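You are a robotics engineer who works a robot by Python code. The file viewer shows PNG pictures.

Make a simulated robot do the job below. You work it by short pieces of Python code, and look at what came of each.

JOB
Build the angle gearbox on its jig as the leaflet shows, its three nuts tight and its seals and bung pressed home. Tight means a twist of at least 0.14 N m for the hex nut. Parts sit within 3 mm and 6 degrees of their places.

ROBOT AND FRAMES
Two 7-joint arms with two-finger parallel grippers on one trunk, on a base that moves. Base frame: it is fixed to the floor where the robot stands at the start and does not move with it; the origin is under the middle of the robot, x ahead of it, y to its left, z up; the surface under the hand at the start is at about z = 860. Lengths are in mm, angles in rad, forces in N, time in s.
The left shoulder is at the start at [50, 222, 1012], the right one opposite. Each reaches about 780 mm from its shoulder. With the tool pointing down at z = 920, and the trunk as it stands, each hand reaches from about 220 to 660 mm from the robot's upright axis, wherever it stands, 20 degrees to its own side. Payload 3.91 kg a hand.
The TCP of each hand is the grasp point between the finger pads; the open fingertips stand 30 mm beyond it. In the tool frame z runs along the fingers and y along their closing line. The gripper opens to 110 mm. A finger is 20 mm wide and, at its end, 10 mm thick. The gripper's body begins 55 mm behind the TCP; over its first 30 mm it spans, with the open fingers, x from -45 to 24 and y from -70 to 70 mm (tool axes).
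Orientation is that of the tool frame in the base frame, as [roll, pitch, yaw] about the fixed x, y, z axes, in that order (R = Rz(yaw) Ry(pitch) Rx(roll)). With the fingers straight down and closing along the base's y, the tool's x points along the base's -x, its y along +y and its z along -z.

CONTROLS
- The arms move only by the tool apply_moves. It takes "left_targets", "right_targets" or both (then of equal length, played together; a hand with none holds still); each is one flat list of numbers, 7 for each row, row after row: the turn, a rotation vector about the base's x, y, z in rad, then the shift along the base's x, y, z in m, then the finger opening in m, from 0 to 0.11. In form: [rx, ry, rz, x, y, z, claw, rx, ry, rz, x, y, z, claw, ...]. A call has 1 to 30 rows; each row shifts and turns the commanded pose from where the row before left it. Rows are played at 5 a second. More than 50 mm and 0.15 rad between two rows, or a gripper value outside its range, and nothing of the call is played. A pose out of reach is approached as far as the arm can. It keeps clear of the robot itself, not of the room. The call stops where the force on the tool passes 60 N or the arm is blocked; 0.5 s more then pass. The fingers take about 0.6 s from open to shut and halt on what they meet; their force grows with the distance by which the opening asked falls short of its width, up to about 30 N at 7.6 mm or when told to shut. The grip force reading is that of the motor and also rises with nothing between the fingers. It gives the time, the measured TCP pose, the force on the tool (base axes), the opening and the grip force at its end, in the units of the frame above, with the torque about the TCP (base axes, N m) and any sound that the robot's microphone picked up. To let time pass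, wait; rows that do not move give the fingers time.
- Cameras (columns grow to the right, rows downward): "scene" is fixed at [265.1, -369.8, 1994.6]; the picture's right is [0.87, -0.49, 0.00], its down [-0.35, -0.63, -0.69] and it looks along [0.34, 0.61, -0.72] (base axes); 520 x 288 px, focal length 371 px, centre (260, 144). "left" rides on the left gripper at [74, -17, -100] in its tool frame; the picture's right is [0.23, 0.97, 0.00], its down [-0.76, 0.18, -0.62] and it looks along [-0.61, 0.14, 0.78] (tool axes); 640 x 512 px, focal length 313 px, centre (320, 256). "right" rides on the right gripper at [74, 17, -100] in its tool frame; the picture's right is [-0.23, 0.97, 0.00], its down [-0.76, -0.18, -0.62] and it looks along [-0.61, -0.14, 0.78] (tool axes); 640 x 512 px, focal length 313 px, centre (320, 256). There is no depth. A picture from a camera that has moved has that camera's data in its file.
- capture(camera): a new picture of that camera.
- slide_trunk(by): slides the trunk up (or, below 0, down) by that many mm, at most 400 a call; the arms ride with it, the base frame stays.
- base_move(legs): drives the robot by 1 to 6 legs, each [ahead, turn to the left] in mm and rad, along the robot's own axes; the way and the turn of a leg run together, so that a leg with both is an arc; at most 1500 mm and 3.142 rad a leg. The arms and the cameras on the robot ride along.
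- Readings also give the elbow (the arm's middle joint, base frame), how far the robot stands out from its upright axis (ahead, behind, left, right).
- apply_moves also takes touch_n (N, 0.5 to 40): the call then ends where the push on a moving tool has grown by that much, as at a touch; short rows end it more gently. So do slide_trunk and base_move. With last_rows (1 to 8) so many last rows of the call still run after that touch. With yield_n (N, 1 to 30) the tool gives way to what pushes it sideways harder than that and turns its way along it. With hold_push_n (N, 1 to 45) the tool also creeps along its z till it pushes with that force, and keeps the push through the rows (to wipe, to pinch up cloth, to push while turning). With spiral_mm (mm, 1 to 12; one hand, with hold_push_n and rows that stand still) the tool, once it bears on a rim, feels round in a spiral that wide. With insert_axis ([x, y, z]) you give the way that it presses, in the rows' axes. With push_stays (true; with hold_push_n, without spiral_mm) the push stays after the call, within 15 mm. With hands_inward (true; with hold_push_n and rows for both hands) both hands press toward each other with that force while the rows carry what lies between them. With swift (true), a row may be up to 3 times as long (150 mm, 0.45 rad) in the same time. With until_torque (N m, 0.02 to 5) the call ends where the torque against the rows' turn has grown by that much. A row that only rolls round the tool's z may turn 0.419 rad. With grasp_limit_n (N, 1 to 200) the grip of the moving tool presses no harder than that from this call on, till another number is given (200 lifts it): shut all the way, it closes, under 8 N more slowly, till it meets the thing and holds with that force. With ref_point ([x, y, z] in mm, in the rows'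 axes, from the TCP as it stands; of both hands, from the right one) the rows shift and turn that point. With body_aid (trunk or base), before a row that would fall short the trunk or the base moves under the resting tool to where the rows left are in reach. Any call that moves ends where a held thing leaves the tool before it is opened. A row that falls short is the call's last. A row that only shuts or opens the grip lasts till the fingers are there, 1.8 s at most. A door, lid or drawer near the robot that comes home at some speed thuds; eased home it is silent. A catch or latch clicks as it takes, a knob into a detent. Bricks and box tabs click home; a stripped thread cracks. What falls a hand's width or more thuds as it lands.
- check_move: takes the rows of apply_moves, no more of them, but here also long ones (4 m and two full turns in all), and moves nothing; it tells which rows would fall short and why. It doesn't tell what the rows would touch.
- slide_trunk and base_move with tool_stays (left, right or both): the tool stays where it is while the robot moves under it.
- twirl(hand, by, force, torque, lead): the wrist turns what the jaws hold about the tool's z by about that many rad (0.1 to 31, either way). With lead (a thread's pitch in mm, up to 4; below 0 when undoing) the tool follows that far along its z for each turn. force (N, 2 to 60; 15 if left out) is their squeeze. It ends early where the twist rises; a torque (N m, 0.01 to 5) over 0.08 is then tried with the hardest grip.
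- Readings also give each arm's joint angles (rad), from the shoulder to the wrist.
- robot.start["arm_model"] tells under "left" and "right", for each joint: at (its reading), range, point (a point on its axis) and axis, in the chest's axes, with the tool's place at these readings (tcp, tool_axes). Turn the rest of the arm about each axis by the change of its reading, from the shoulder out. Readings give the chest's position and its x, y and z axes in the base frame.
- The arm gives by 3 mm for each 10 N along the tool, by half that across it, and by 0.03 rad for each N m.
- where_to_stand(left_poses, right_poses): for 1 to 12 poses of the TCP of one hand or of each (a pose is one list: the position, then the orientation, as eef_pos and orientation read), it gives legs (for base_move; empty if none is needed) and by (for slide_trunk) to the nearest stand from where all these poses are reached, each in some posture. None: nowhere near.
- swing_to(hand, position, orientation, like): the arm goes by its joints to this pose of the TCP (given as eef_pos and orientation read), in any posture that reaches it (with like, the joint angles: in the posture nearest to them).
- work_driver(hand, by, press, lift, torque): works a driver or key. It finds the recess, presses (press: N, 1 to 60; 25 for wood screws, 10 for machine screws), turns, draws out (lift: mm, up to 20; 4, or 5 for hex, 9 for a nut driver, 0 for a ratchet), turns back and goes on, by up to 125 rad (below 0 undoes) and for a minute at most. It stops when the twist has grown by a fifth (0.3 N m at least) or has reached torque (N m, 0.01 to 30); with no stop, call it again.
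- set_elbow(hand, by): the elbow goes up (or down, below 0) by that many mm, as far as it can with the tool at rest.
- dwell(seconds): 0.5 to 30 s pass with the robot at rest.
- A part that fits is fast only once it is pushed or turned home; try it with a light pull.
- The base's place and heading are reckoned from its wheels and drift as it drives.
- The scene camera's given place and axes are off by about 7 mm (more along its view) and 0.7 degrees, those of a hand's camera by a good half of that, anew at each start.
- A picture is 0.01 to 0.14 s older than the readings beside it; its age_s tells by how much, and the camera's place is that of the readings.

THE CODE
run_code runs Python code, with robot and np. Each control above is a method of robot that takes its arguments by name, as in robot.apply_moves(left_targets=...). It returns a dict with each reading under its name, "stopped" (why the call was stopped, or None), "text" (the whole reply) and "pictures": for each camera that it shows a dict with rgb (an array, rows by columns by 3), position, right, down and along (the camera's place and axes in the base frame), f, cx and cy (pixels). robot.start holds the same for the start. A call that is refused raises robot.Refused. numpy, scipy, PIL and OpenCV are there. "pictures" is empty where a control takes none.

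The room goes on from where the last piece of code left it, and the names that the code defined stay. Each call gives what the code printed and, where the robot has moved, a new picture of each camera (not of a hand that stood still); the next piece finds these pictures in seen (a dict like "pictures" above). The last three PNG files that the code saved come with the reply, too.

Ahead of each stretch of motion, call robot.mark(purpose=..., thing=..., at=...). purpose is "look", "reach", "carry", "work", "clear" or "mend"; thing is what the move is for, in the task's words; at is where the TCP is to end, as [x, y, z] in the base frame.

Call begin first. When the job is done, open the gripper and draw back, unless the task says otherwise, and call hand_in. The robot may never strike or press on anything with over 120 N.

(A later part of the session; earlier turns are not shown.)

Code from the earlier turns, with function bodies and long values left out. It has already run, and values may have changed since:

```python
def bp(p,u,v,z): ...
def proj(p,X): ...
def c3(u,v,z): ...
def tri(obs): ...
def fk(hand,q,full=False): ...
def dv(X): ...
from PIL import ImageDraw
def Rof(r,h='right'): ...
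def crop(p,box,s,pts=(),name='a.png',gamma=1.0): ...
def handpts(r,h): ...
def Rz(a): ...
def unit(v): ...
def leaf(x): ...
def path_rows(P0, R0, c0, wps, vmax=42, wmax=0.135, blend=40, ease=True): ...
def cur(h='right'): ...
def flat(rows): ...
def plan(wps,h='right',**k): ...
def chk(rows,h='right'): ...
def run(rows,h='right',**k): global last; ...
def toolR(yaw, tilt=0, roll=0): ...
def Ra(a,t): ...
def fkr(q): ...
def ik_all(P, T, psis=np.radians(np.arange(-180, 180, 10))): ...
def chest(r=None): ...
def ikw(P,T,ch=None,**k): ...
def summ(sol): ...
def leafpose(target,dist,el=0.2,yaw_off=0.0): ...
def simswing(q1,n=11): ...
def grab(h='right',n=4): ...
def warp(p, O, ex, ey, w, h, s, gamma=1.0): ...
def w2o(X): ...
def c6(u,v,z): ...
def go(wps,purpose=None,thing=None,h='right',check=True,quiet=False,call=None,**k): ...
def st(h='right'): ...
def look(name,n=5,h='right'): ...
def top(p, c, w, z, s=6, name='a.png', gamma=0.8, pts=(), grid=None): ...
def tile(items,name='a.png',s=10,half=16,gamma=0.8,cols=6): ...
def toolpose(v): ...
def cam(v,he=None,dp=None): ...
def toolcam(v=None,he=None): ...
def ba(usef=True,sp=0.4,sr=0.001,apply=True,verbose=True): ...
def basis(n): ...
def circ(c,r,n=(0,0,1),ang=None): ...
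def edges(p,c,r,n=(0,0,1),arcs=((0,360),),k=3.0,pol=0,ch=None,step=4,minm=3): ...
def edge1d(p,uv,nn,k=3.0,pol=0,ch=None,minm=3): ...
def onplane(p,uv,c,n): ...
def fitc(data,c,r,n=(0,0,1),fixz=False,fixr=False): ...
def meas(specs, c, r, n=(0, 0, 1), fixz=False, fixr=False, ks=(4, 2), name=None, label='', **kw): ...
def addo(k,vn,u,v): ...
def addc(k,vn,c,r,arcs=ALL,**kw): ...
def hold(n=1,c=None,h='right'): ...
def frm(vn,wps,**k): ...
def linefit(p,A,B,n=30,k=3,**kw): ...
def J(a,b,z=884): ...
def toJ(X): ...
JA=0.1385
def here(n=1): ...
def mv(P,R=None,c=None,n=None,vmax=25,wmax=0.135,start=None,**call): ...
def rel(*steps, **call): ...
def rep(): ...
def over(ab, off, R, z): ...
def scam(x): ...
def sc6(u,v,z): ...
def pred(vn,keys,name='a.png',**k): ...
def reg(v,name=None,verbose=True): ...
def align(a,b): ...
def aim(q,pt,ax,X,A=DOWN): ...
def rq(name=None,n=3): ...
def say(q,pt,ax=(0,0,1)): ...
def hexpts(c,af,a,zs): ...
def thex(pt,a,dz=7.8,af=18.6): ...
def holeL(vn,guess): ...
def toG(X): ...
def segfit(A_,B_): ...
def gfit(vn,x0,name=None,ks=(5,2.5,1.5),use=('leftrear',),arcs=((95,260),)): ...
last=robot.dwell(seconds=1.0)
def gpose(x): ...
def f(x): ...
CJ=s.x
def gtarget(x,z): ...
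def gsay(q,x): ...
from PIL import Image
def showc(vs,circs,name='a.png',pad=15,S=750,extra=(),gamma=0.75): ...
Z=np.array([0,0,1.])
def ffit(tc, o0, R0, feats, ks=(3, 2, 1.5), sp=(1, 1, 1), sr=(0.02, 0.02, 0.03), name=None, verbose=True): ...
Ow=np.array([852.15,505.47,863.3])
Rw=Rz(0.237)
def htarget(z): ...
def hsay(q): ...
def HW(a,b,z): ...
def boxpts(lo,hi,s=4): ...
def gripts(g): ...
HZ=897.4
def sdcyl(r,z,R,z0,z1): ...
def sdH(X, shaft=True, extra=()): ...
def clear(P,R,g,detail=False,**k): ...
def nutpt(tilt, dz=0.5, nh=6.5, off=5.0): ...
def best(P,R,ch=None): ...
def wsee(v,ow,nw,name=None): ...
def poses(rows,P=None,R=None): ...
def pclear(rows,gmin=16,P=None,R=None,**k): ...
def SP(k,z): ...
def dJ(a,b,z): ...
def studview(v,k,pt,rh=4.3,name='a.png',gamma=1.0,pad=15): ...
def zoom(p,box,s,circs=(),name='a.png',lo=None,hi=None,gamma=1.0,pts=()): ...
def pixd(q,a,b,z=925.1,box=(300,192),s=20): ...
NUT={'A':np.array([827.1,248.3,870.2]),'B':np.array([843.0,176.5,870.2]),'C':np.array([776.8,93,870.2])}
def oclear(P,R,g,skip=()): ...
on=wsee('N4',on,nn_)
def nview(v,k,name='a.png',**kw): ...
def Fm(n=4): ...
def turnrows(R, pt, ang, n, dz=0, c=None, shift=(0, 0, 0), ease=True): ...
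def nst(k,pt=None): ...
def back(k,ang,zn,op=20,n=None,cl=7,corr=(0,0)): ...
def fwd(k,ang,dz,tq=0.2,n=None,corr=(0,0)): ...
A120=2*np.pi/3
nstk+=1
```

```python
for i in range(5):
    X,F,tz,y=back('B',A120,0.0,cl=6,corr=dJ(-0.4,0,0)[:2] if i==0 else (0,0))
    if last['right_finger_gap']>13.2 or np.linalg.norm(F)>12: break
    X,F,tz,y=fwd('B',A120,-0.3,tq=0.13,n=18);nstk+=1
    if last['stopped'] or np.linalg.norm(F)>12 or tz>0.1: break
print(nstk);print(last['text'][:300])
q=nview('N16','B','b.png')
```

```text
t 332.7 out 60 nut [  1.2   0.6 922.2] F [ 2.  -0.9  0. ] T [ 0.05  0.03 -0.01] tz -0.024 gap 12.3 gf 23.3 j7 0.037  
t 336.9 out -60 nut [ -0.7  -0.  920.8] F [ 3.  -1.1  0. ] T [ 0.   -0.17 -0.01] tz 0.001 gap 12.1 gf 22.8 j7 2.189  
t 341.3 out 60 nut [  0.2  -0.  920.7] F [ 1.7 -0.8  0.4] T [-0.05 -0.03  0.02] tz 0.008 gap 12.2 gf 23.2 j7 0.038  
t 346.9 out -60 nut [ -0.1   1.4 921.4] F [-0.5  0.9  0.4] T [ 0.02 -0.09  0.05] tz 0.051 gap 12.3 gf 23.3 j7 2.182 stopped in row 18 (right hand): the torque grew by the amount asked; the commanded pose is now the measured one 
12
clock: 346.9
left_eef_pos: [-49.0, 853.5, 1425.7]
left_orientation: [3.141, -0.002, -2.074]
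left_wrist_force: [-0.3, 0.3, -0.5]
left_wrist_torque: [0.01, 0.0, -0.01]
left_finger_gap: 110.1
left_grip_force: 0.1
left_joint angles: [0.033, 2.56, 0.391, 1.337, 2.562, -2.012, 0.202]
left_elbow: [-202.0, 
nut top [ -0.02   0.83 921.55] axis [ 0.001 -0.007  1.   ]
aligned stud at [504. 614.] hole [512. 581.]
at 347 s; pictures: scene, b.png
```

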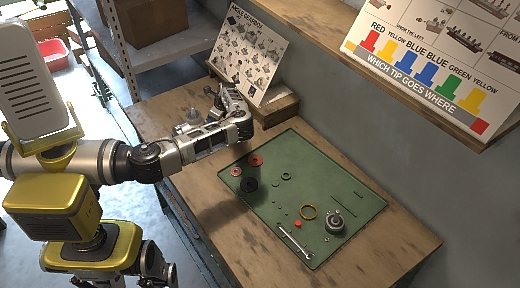

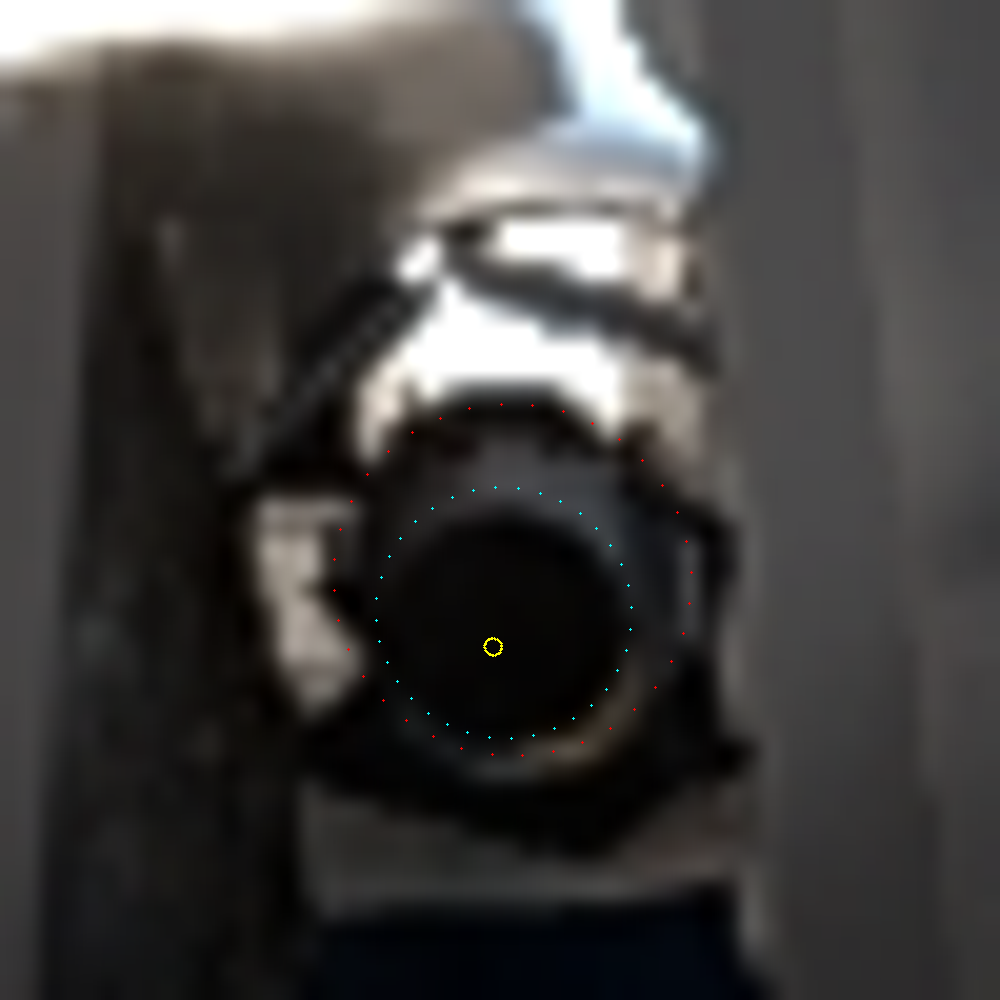

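```python
def tighten(k,steps,tgt=0.27,da=0.05):
    for i in range(steps):
        rows=turnrows(cur()[1],on,-da,2,c=0)+[[0,0,0,0,0,0,0]]*3
        run(rows);X,F,tz,y=nst(k)
        if tz>tgt or last['right_finger_gap']>13.3 or np.linalg.norm(F)>15: break
    return tz
run([[0,0,0,0,0,0,0]]);nst('B')
tighten('B',5)
q=nview('N17','B','b.png')
```

```text
t 347.3 out -59 nut [ -0.1   1.4 921.4] F [ 0.1  0.4 -0.7] T [0.03 0.02 0.1 ] tz 0.102 gap 12.3 gf 23.0 j7 2.182  
t 348.4 out -62 nut [ -0.1   1.4 921.4] F [ 0.1  0.6 -0.1] T [0.02 0.01 0.07] tz 0.073 gap 12.3 gf 23.1 j7 2.246  
t 349.5 out -65 nut [  0.    1.4 921.3] F [1.6 1.2 0.3] T [0.02 0.06 0.06] tz 0.073 gap 12.3 gf 23.2 j7 2.311  
t 350.6 out -68 nut [  0.4   0.8 921.1] F [0.  1.3 0.1] T [ 0.02 -0.1   0.03] tz 0.034 gap 12.3 gf 23.6 j7 2.375  
t 351.7 out -71 nut [  0.6   0.9 921.2] F [-2.5  1.3 -0.5] T [ 0.07 -0.04  0.06] tz 0.049 gap 12.3 gf 23.6 j7 2.44  
t 352.8 out -74 nut [  0.7   0.8 921.1] F [-0.1  1.2  0.3] T [ 0.03 -0.02  0.05] tz 0.053 gap 12.3 gf 24.1 j7 2.513  
nut top [  0.28   0.6  921.53] axis [-0.001 -0.005  1.   ]
aligned stud at [504. 614.] hole [512. 581.]
at 353 s; pictures: scene, right, b.png
```

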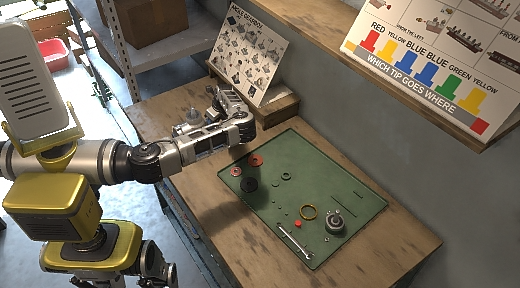

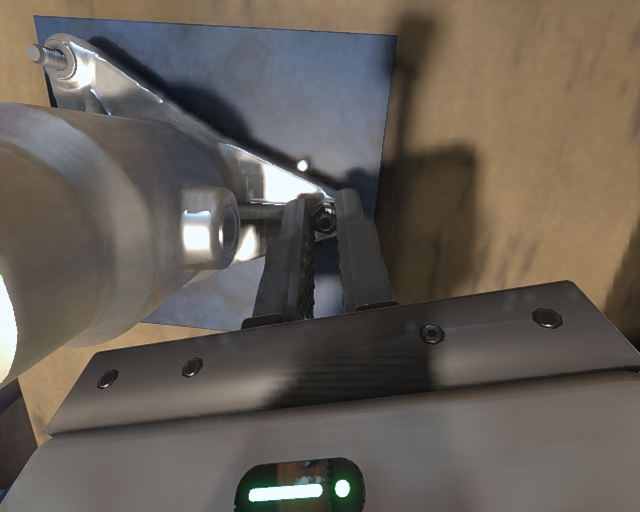

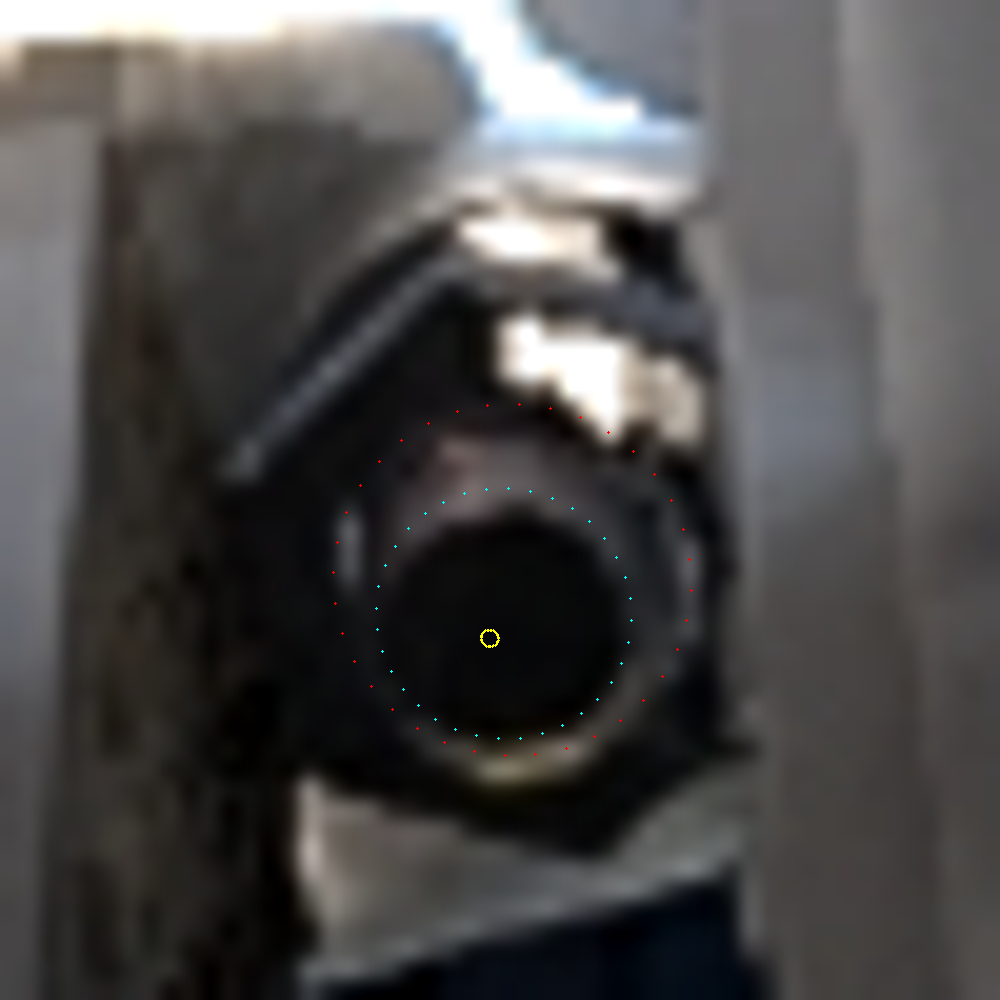

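```python
X,F,tz,y=back('B',A120,-0.5,cl=0)
q=nview('N18','B','a.png')
X,F,tz,y=fwd('B',np.radians(105),-0.1,tq=0.25,n=28)
q=nview('N19','B','b.png')
```

```text
t 357.2 out 46 nut [ -0.2   0.5 921.8] F [ 1.  -1.6  0.4] T [0.03 0.02 0.01] tz -0.001 gap 12.2 gf 29.9 j7 0.213  
nut top [  0.66   0.64 921.46] axis [ 0.003 -0.     1.   ]
aligned stud at [503. 615.] hole [512. 581.]
t 365.5 out -59 nut [  1.3  -2.3 922.2] F [ 1.8 -6.9  1.1] T [-0.15 -0.05  0.11] tz 0.091 gap 12.0 gf 29.7 j7 2.162  
nut top [  0.98  -1.84 921.33] axis [-0.003 -0.002  1.   ]
aligned stud at [503. 617.] hole [512. 581.]
at 365 s; pictures: scene, right, a.png, b.png
```

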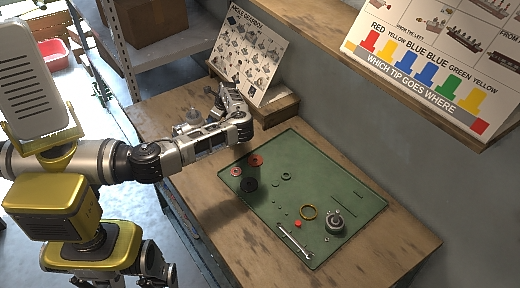

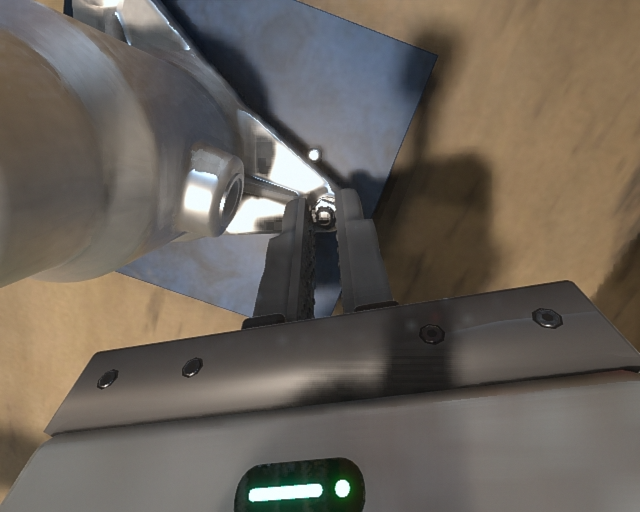

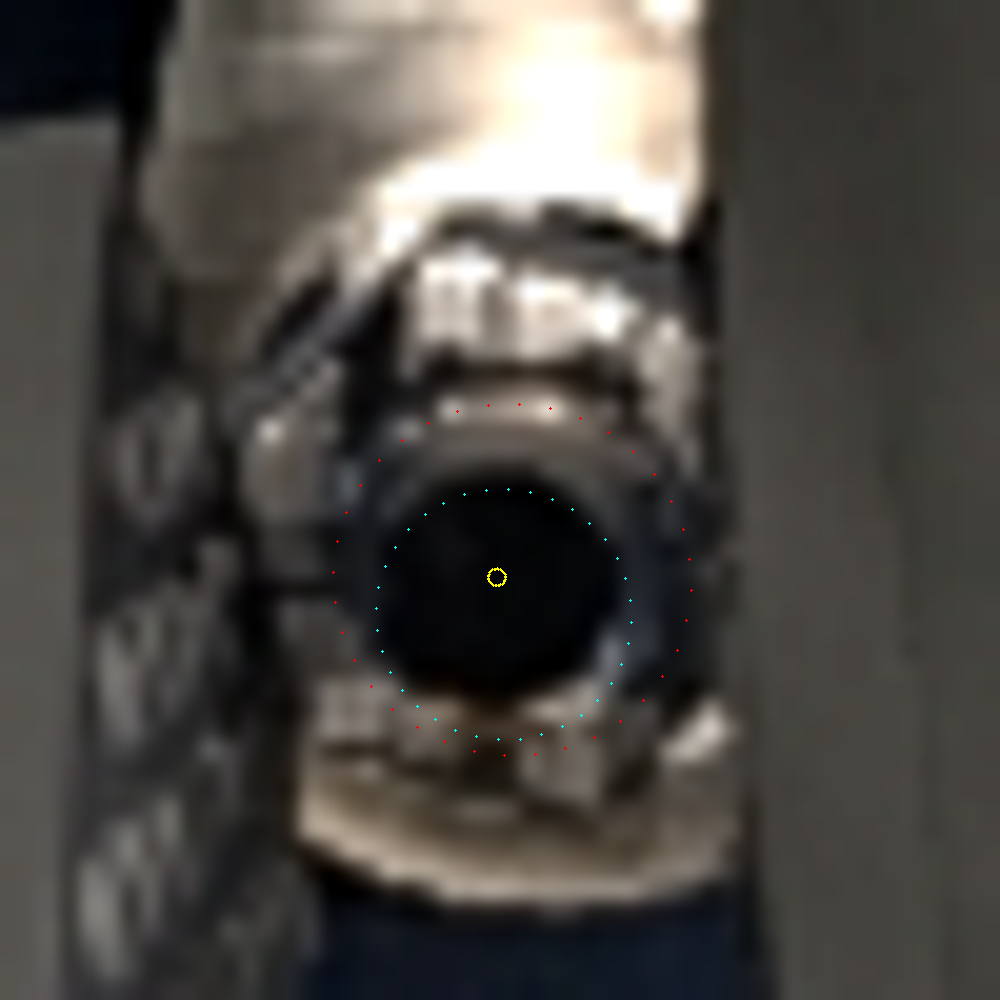

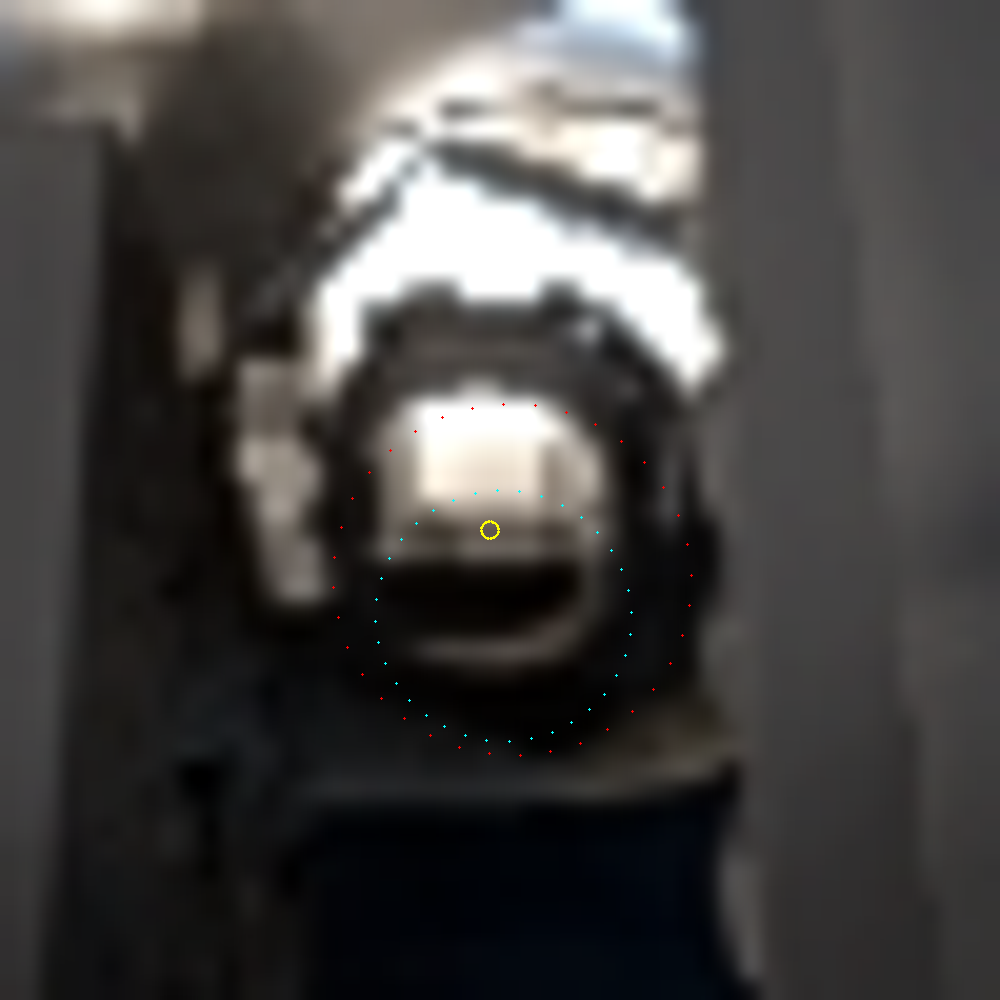

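```python
P,R=cur()
rows=[[0,0,0,0,0,0,0.020]]+turnrows(R,on,np.pi/3,8,c=20)+[[0,0,0,0,0,0,0.0155]]
run(rows);nst('B')
q=nview('N20','B','a.png')
```

```text
t 369.1 out 2 nut [  1.5   0.7 921.1] F [ 0.   0.3 -0.2] T [-0.01  0.01 -0.01] tz -0.008 gap 16.0 gf 0.1 j7 0.963  
nut top [  1.69   1.37 921.19] axis [ 0.007 -0.004  1.   ]
aligned stud at [503. 617.] hole [512. 581.]
at 369 s; pictures: scene, right, a.png
```

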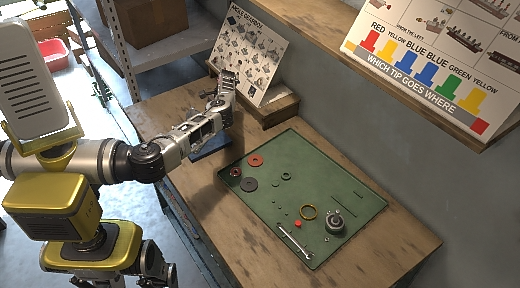

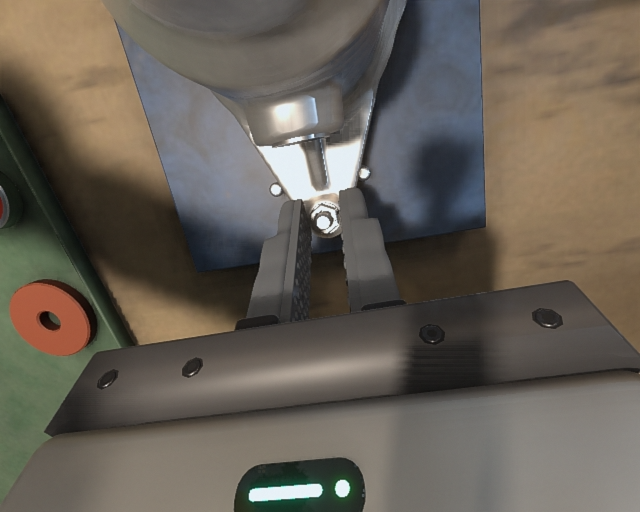

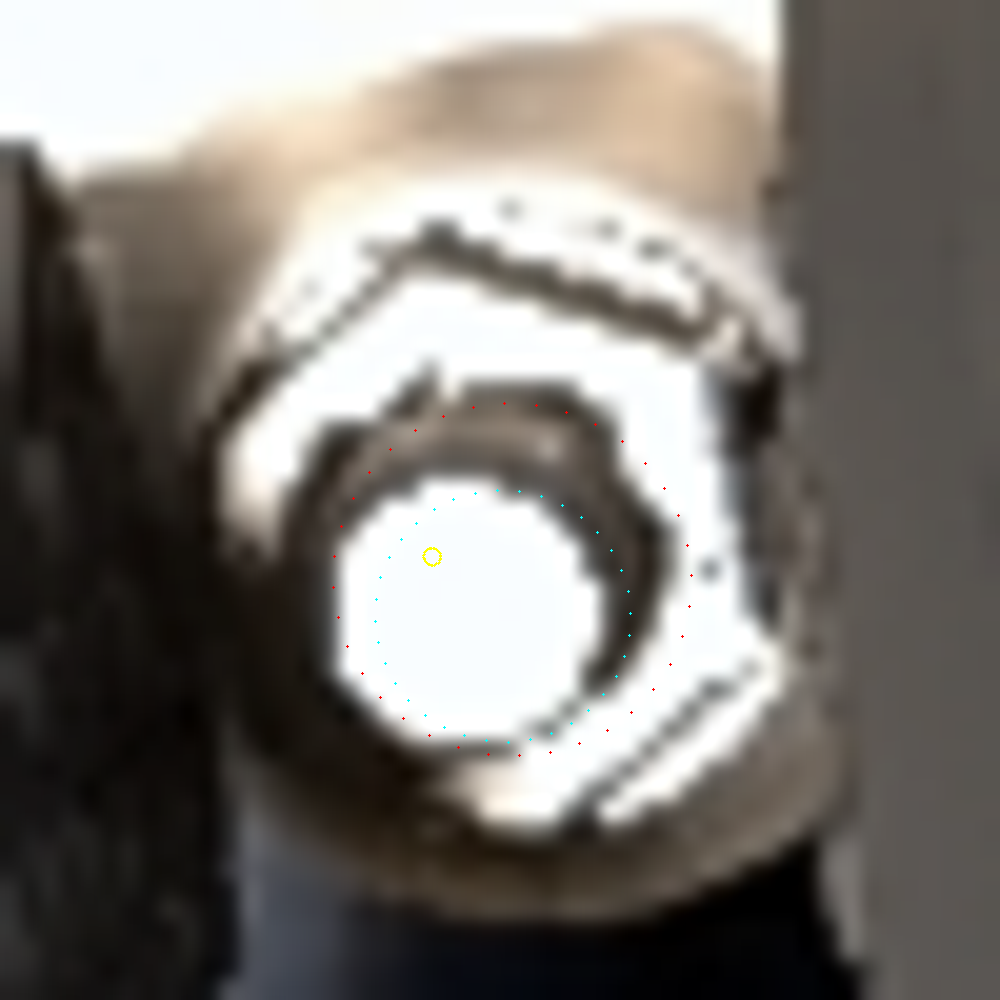

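```python
d=pixd(q,(468,608),(503,617))+np.array(dJ(-1.0,0,0));print(d)
q=rel((d[0],d[1],-0.8,15),(0,0,-0.8),(0,0,-0.8),(0,0,-0.8),(0,0,-0.8),touch_n=2.5)
nst('B')
q=nview('N21','B','a.png')
print('corner z',(q['P']+q['R']@[-10,0,30])[2])
```

```text
[-1.23 -0.95  0.  ]
  now [642.83 732.04 943.63] J [ 94.54   1.62 943.63] z [-0.345 -0.054 -0.937] F [-1.1, 0.9, -0.1] T [-0.02, 0.0, 0.0] gap 16.0 gf 0.1 stopped in row 5 (right hand): the force on the tool changed by as much as was asked; the commanded pose now lies on the row's line, as far along as the tool got
t 370.9 out 2 nut [ -0.9   0.7 918.5] F [-1.1  0.9 -0.1] T [-0.02  0.    0.  ] tz 0.007 gap 16.0 gf 0.1 j7 0.969 stopped in row 5 (right hand): the force on the tool changed by as much as was asked; the commanded pose now lies on the row's line, as far along as the tool got 
nut top [ -0.8    0.85 918.49] axis [ 0.007 -0.002  1.   ]
aligned stud at [496. 643.] hole [512. 581.]
corner z 912.0263723003925
at 371 s; pictures: scene, a.png
```

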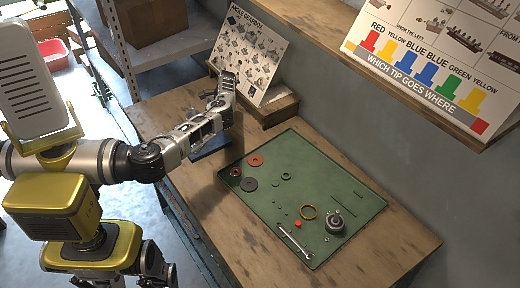

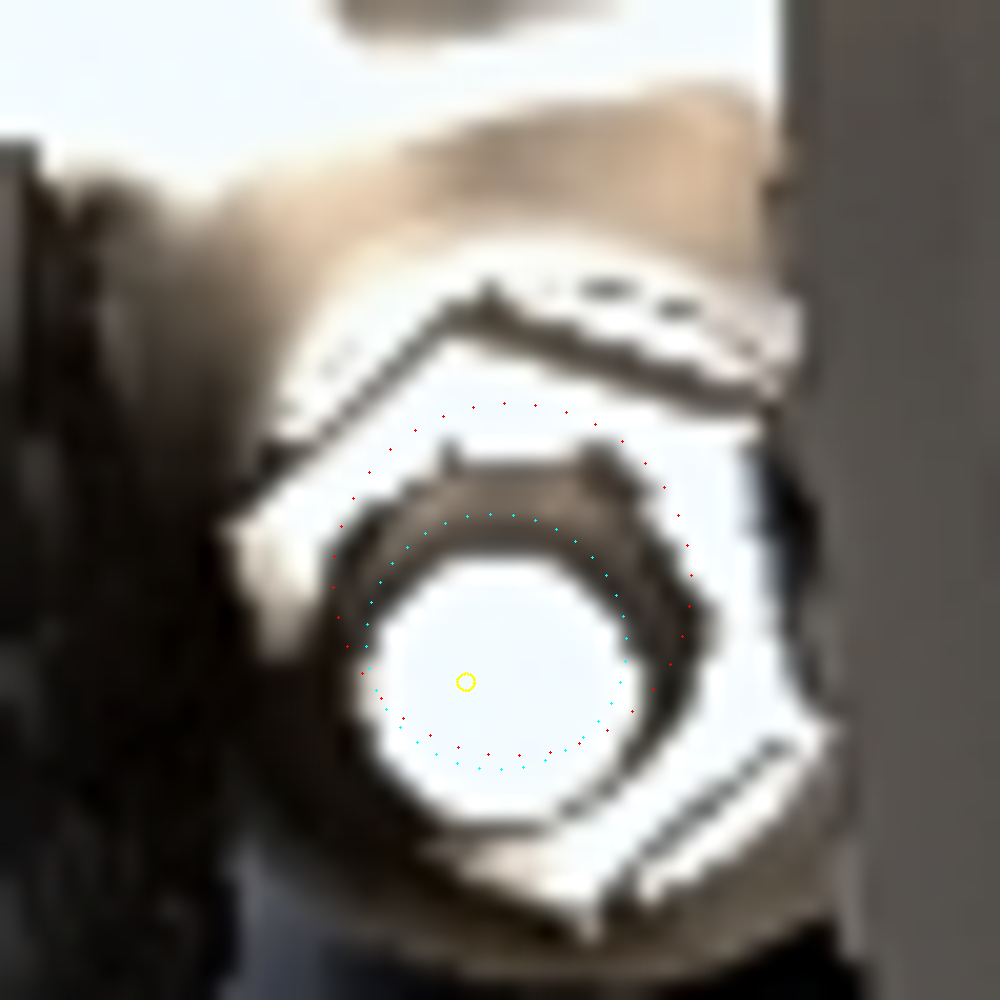

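```python
on0=on.copy()
S=onplane(q,np.array([[500,690]])/20+(300,192),[0,0,925.1],Z)[0];on=q['R'].T@(np.r_[S[:2],919.9]-q['P']);print(on)
run([[0,0,0,0,0,0.0002,0],[0,0,0,0,0,0,0],[0,0,0,0,0,0,0]]);nst('B')
ims=[]
def snap(k):
    p=here(2);ims.append(top(p,SP(k,0)+np.r_[dJ(0.4,0,0)],(26,26),919.9,14,None,1.2,grid=100))
def strip(name='a.png'):
    out=Image.new('RGB',(364*min(5,len(ims)),364*((len(ims)+4)//5)))
    for i,im in enumerate(ims): out.paste(im,(364*(i%5),364*(i//5)))
    out.save(name)
snap('B')
if last['right_finger_gap']<13:
  for i in range(5):
    run(turnrows(cur()[1],on,-0.06,1,c=0));X,F,tz,y=nst('B');snap('B')
    if tz>0.28 or last['right_finger_gap']>13.2 or np.linalg.norm(F)>12: break
strip()
```

```text
[-3.062 -0.228 24.18 ]
t 371.9 out 2 nut [  0.2  -0.1 921.4] F [1.2 1.1 2.3] T [-0.04  0.    0.05] tz 0.055 gap 12.4 gf 30.1 j7 0.969  
t 372.3 out -1 nut [ -0.   -0.1 921.5] F [ 1.6 -0.5  2.3] T [ 0.   -0.06  0.28] tz 0.276 gap 12.3 gf 30.4 j7 1.028  
t 372.8 out -6 nut [  0.    0.3 921.9] F [ 2.7 -0.2  3.3] T [-0.02 -0.06  0.19] tz 0.188 gap 12.6 gf 30.0 j7 1.11  
t 373.3 out -9 nut [ -0.2   0.3 921.9] F [-0.3  1.4  3.1] T [-0.05  0.01  0.26] tz 0.268 gap 12.7 gf 29.6 j7 1.166  
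t 373.7 out -12 nut [ -0.5   0.6 922.4] F [1.5 1.7 2.2] T [ 0.01 -0.04  0.22] tz 0.230 gap 12.9 gf 29.9 j7 1.222  
t 374.2 out -16 nut [ -0.8   0.7 922.3] F [-0.4 -0.8  4.1] T [-0.02  0.02  0.2 ] tz 0.195 gap 13.4 gf 29.8 j7 1.293
at 374 s; pictures: scene, right, a.png
```

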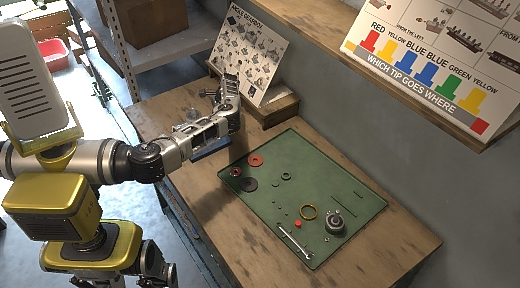

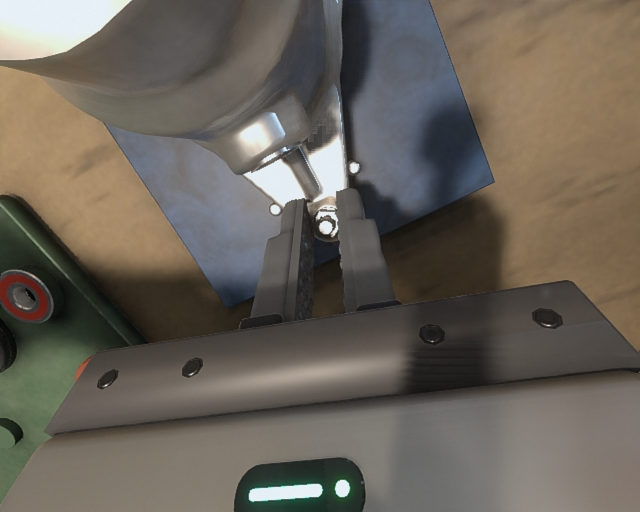

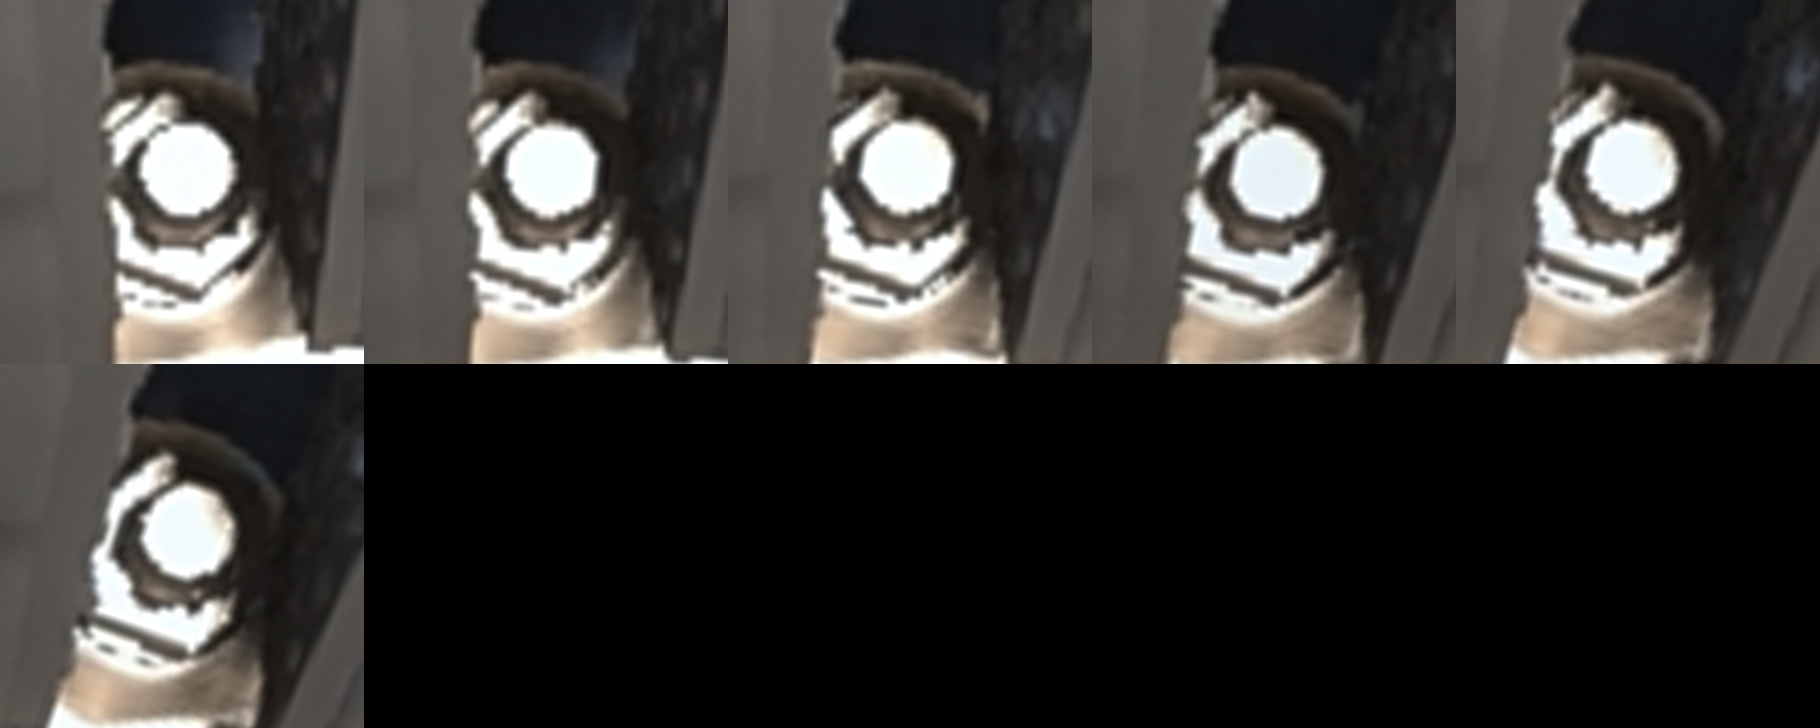

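```python
for tl in (-23,-25,-27,-30):
    t=np.radians(tl);pt=nutpt(t,0.0,off=4.8);s=''
    for o in range(40,121,5):
        R=toolR(JA+np.radians(o),t)
        cs=[clear(SP('L',z)-R@pt,R,19,True) for z in (912,918.5)]
        m={n:min(c[n] for c in cs) for n in cs[0]};n=min(m,key=m.get);s+=f' {o}:{m[n]:.1f}{n[0]}'
    print(tl,s)
nB,_=meas([('N1',((0,360),)),('N4',((0,360),))],NUT['B'],4.3,fixz=True,ks=(3,1.5),label='nut B hole',pol=1)
top(cam('N1'),nB,(30,30),870.2,30,'a.png',0.8,pts=hexpts(nB,13,np.radians(-14+30),[870.2]),grid=5)
```

```text
-23  40:-5.8b 45:-1.7b 50:2.8b 55:7.1f 60:8.7f 65:9.9f 70:9.2f 75:8.2f 80:6.9f 85:5.6f 90:4.1f 95:2.5f 100:1.8f 105:2.8f 110:3.7f 115:4.5f 120:5.1f
-25  40:-3.5b 45:0.9b 50:5.6b 55:8.0f 60:9.1f 65:10.1f 70:9.4f 75:8.4f 80:7.1f 85:5.7f 90:4.2f 95:2.6f 100:1.8f 105:2.7f 110:3.7f 115:4.5f 120:5.1f
-27  40:-1.0b 45:3.7b 50:7.3f 55:8.5f 60:9.3f 65:10.3f 70:9.6f 75:8.6f 80:7.3f 85:5.9f 90:4.4f 95:2.8f 100:1.9f 105:2.7f 110:3.7f 115:4.5f 120:5.1f
-30  40:2.9b 45:7.0f 50:7.9f 55:8.6f 60:9.5f 65:10.4f 70:10.1f 75:9.1f 80:7.8f 85:6.4f 90:4.9f 95:3.2f 100:2.1f 105:2.7f 110:3.7f 115:4.5f 120:5.1f
nut B hole c [842.63 176.52 870.2 ] dia 9.48 err 0.46 n 158
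at 374 s; pictures: a.png
```

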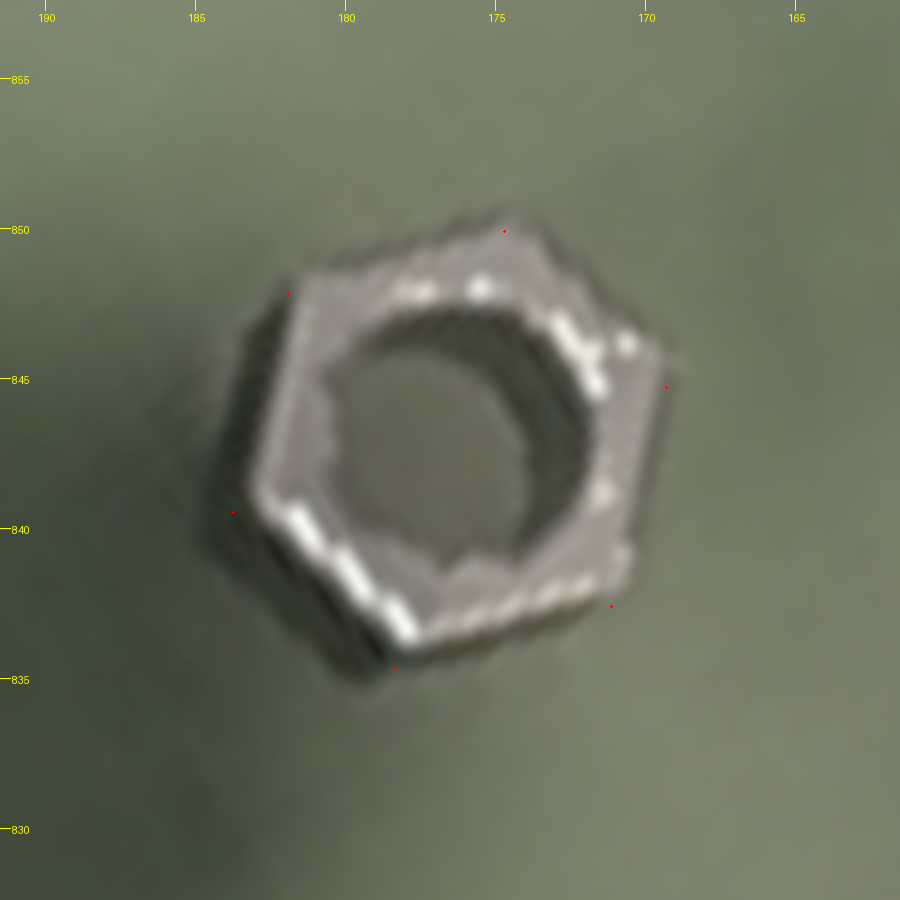

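```python
ax=np.r_[dJ(1,0,0)]
def earc(a,s=1,r=7): return (J(CJ[0]+a,CJ[1]+s*39.4,928.9),r,ax)
zoom(cam('W15'),(330,110,420,190),12,[earc(-82),earc(-70),earc(-64),earc(-58)],'a.png',gamma=0.8)
zoom(cam('W13'),(330,110,420,190),12,[earc(-82),earc(-70),earc(-64),earc(-58)],'b.png',gamma=0.8)
```

```text
at 374 s; pictures: a.png, b.png
```

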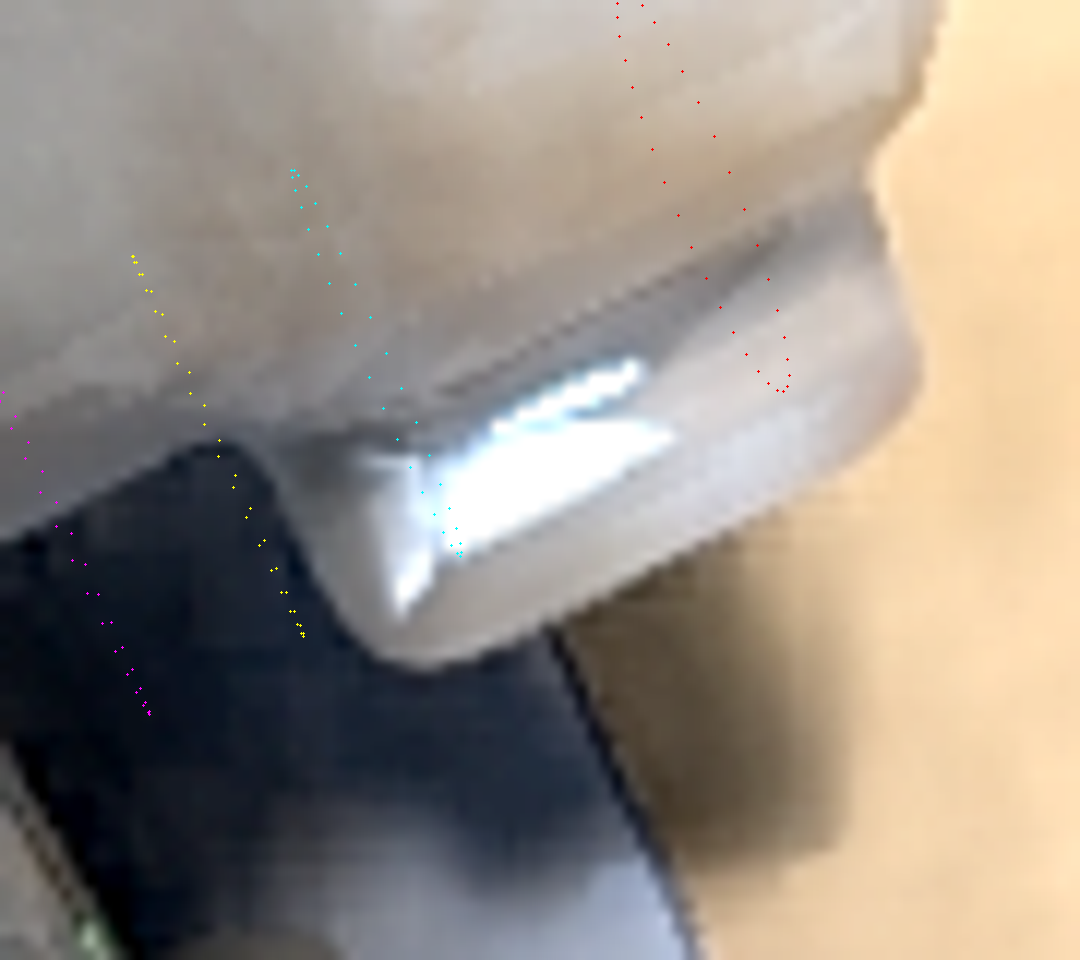

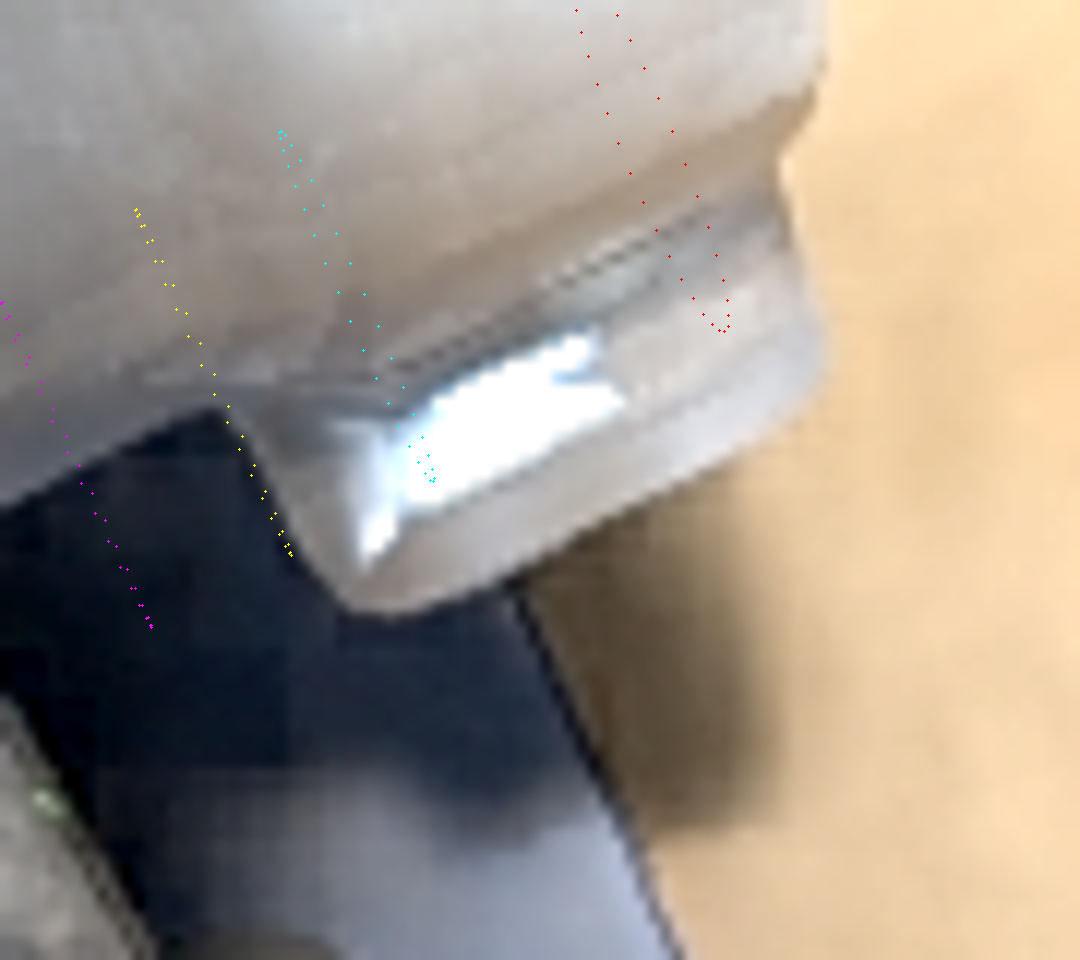

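```python
def HWi(X): return Rw.T@(X-Ow)
Ow=np.array([852.0,505.1,863.3]);hd=Rw[:,0]
items=[]
for nm,(b,z) in (('left',(41,30.6)),('right',(-41,30.6)),('top',(0,101.5))):
    X=HW(-84,b,z)
    for v in ('M1','M4','M2','G1','T1','V1','V2','S1','S2'):
        p=cam(v);items.append((p,proj(p,X),f'{nm} {v}'))
out=Image.new('RGB',(9*200,600))
for i,(p,uv,l) in enumerate(items):
    box=(int(uv[0])-10,int(uv[1])-10,int(uv[0])+10,int(uv[1])+10)
    im=Image.fromarray(p['rgb']).crop(box).resize((200,200),Image.BICUBIC);d=ImageDraw.Draw(im);d.text((2,2),l,fill='yellow');x,y=(uv-box[:2])*10;d.ellipse([x-2,y-2,x+2,y+2],fill='red');out.paste(im,(200*(i%9),200*(i//9)))
out.save('a.png')
```

```text
at 374 s; pictures: a.png
```

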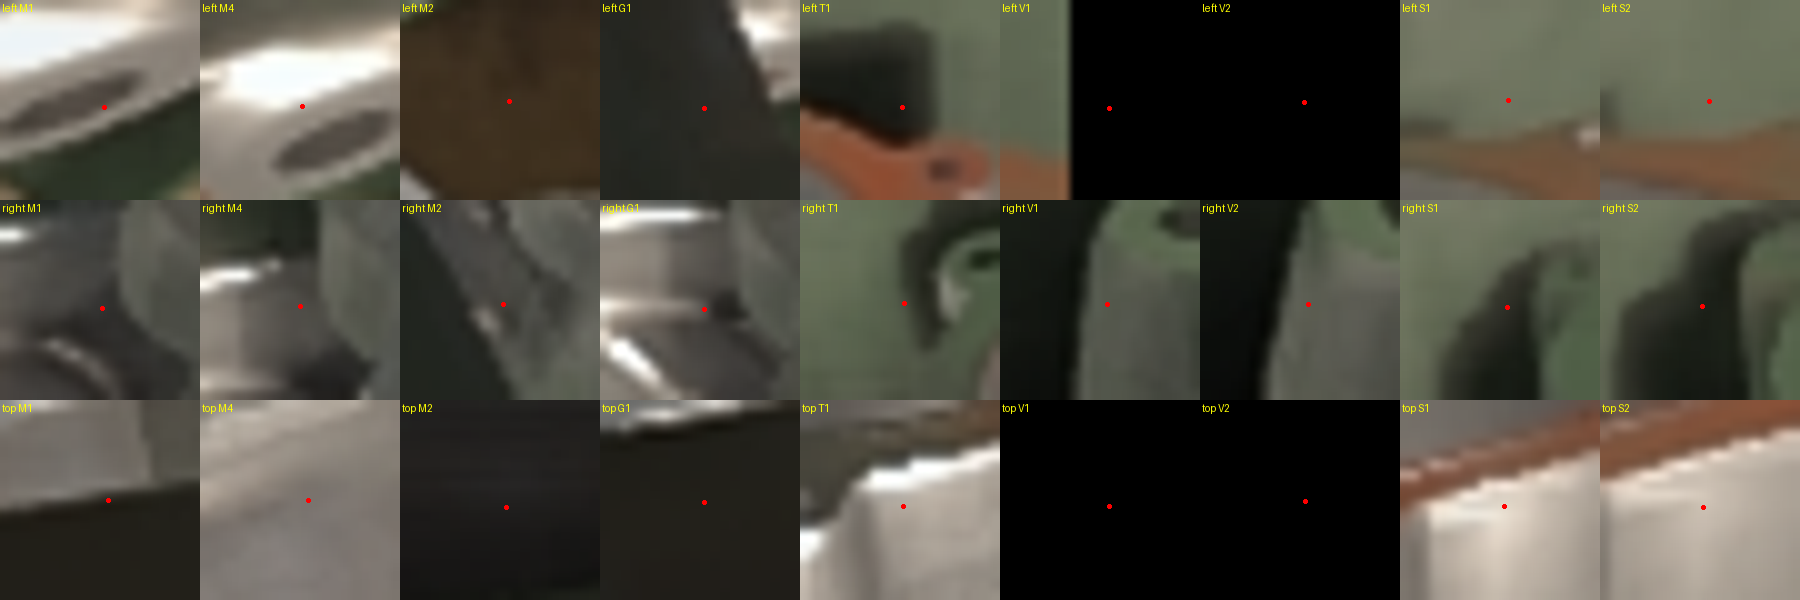

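```python
E={'right':[('M1',441.1,168.1),('M4',407.5,148.1),('G1',305.8,206.0),('T1',331.5,230.7),('V1',514.4,199.9),('S2',410.4,120.6)],
'left':[('M1',590.0,167.6),('M4',540.1,144.8),('T1',398.3,229.0),('S2',533.2,97.4)],
'top':[('M1',507.2,281.6),('M4',465.7,250.4),('T1',353.7,269.4),('V1',633.3,263.2),('S2',479.6,149.8)]}
EH={}
for k,v in E.items():
    X,r=tri([(cam(a),b,c) for a,b,c in v]);EH[k]=HWi(X);print(k,EH[k].round(2),[x.tolist() for x in r])
c=np.mean(list(EH.values()),0);print(c)
for k in EH: d=EH[k]-c;print(k,np.hypot(d[1],d[2]),np.degrees(np.arctan2(d[2],d[1])))
```

```text
right [-83.87 -31.53  23.35] [[-0.4, 0.1], [0.8, -0.2], [0.5, -0.3], [-0.3, -0.2], [1.0, 0.1], [-1.1, 0.7]]
left [-83.66  42.92  43.02] [[-0.3, 0.2], [1.1, -0.1], [-0.2, -0.2], [-0.5, 0.6]]
top [-83.44 -11.33  97.24] [[-0.2, 0.2], [1.2, -0.4], [-0.2, -0.4], [1.1, 0.5], [-1.3, 0.8]]
[-83.658   0.017  54.537]
right 44.359919379836455 -135.33778272960936
left 44.4174635941771 -15.029100593097649
top 44.18145328198358 104.88128576792695
at 374 s; pictures: none, as the robot has not moved
```

```python
PZ=951.9
def sdH(X,shaft=True,extra=()):
    r=np.hypot(X[:,0],X[:,1]);z=X[:,2];rp=np.hypot(X[:,1],z-PZ)
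    ds=[sdcyl(r,z,39.5,HZ,986),sdcyl(r,z,35,HZ,991),sdcyl(r,z,31,HZ,1018.5),sdcyl(rp,X[:,0],39.5,-64,0),sdcyl(rp,X[:,0],41.5,-84,-62),sdcyl(rp,X[:,0],16,0,50)]
    if shaft: ds.append(sdcyl(r,z,8.6,HZ,1057))
    for an in (105,225,345): ds.append(sdcyl(np.hypot(X[:,1]-44.3*np.cos(np.radians(an)),z-PZ-44.3*np.sin(np.radians(an))),X[:,0],7,-84,-63.5))
    for e in extra: ds.append(e(X))
    return np.min(ds,0)
for k,rng,tls in (('L',range(45,176,10),(-25,-28)),('R',range(185,326,10),(-25,-28,28,32))):
  for tl in tls:
    t=np.radians(tl);pt=nutpt(t,0.0,off=4.8);s=''
    for o in rng:
        R=toolR(JA+np.radians(o if tl<0 else o-180),t)
        cs=[clear(SP(k,z)-R@pt,R,19,True) for z in (912,918.5)]
        m={n:min(c[n] for c in cs) for n in cs[0]};n=min(m,key=m.get);s+=f' {o}:{m[n]:.1f}{n[0]}'
    print(k,tl,s)
```

```text
L -25  45:0.9b 55:8.0f 65:10.3f 75:10.8f 85:8.0f 95:6.6f 105:5.3f 115:3.2f 125:3.0f 135:2.4f 145:0.7f 155:-0.7f 165:-1.6f 175:-1.3b
L -28  45:5.1b 55:8.6f 65:10.5f 75:11.1f 85:8.4f 95:7.0f 105:6.9f 115:3.7f 125:3.2f 135:2.3f 145:1.1f 155:-1.2f 165:-2.4f 175:-1.2b
R -25  185:-6.2b 195:-1.6b 205:1.5f 215:3.2f 225:5.6f 235:7.5f 245:10.1f 255:11.6f 265:12.3f 275:14.3f 285:9.0c 295:8.5c 305:8.5f 315:1.4b 325:-6.9b
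R -28  185:-6.3b 195:-1.1b 205:2.2f 215:4.1f 225:6.7f 235:8.3f 245:10.9f 255:11.8f 265:12.7f 275:14.7f 285:13.1f 295:10.9f 305:9.1f 315:5.5b 325:-3.8b
R 28  185:-6.6b 195:-1.0b 205:2.2f 215:4.1f 225:6.7f 235:8.3f 245:10.9f 255:11.8f 265:12.7f 275:14.7f 285:13.1f 295:7.3b 305:-1.7b 315:-6.6b 325:-9.2b
R 32  185:-6.7b 195:-0.3b 205:3.1f 215:5.4f 225:7.5f 235:9.3f 245:11.0f 255:12.3f 265:13.4f 275:15.4f 285:13.2f 295:11.0f 305:4.7b 315:-4.0b 325:-7.3b
at 374 s; pictures: none, as the robot has not moved
```

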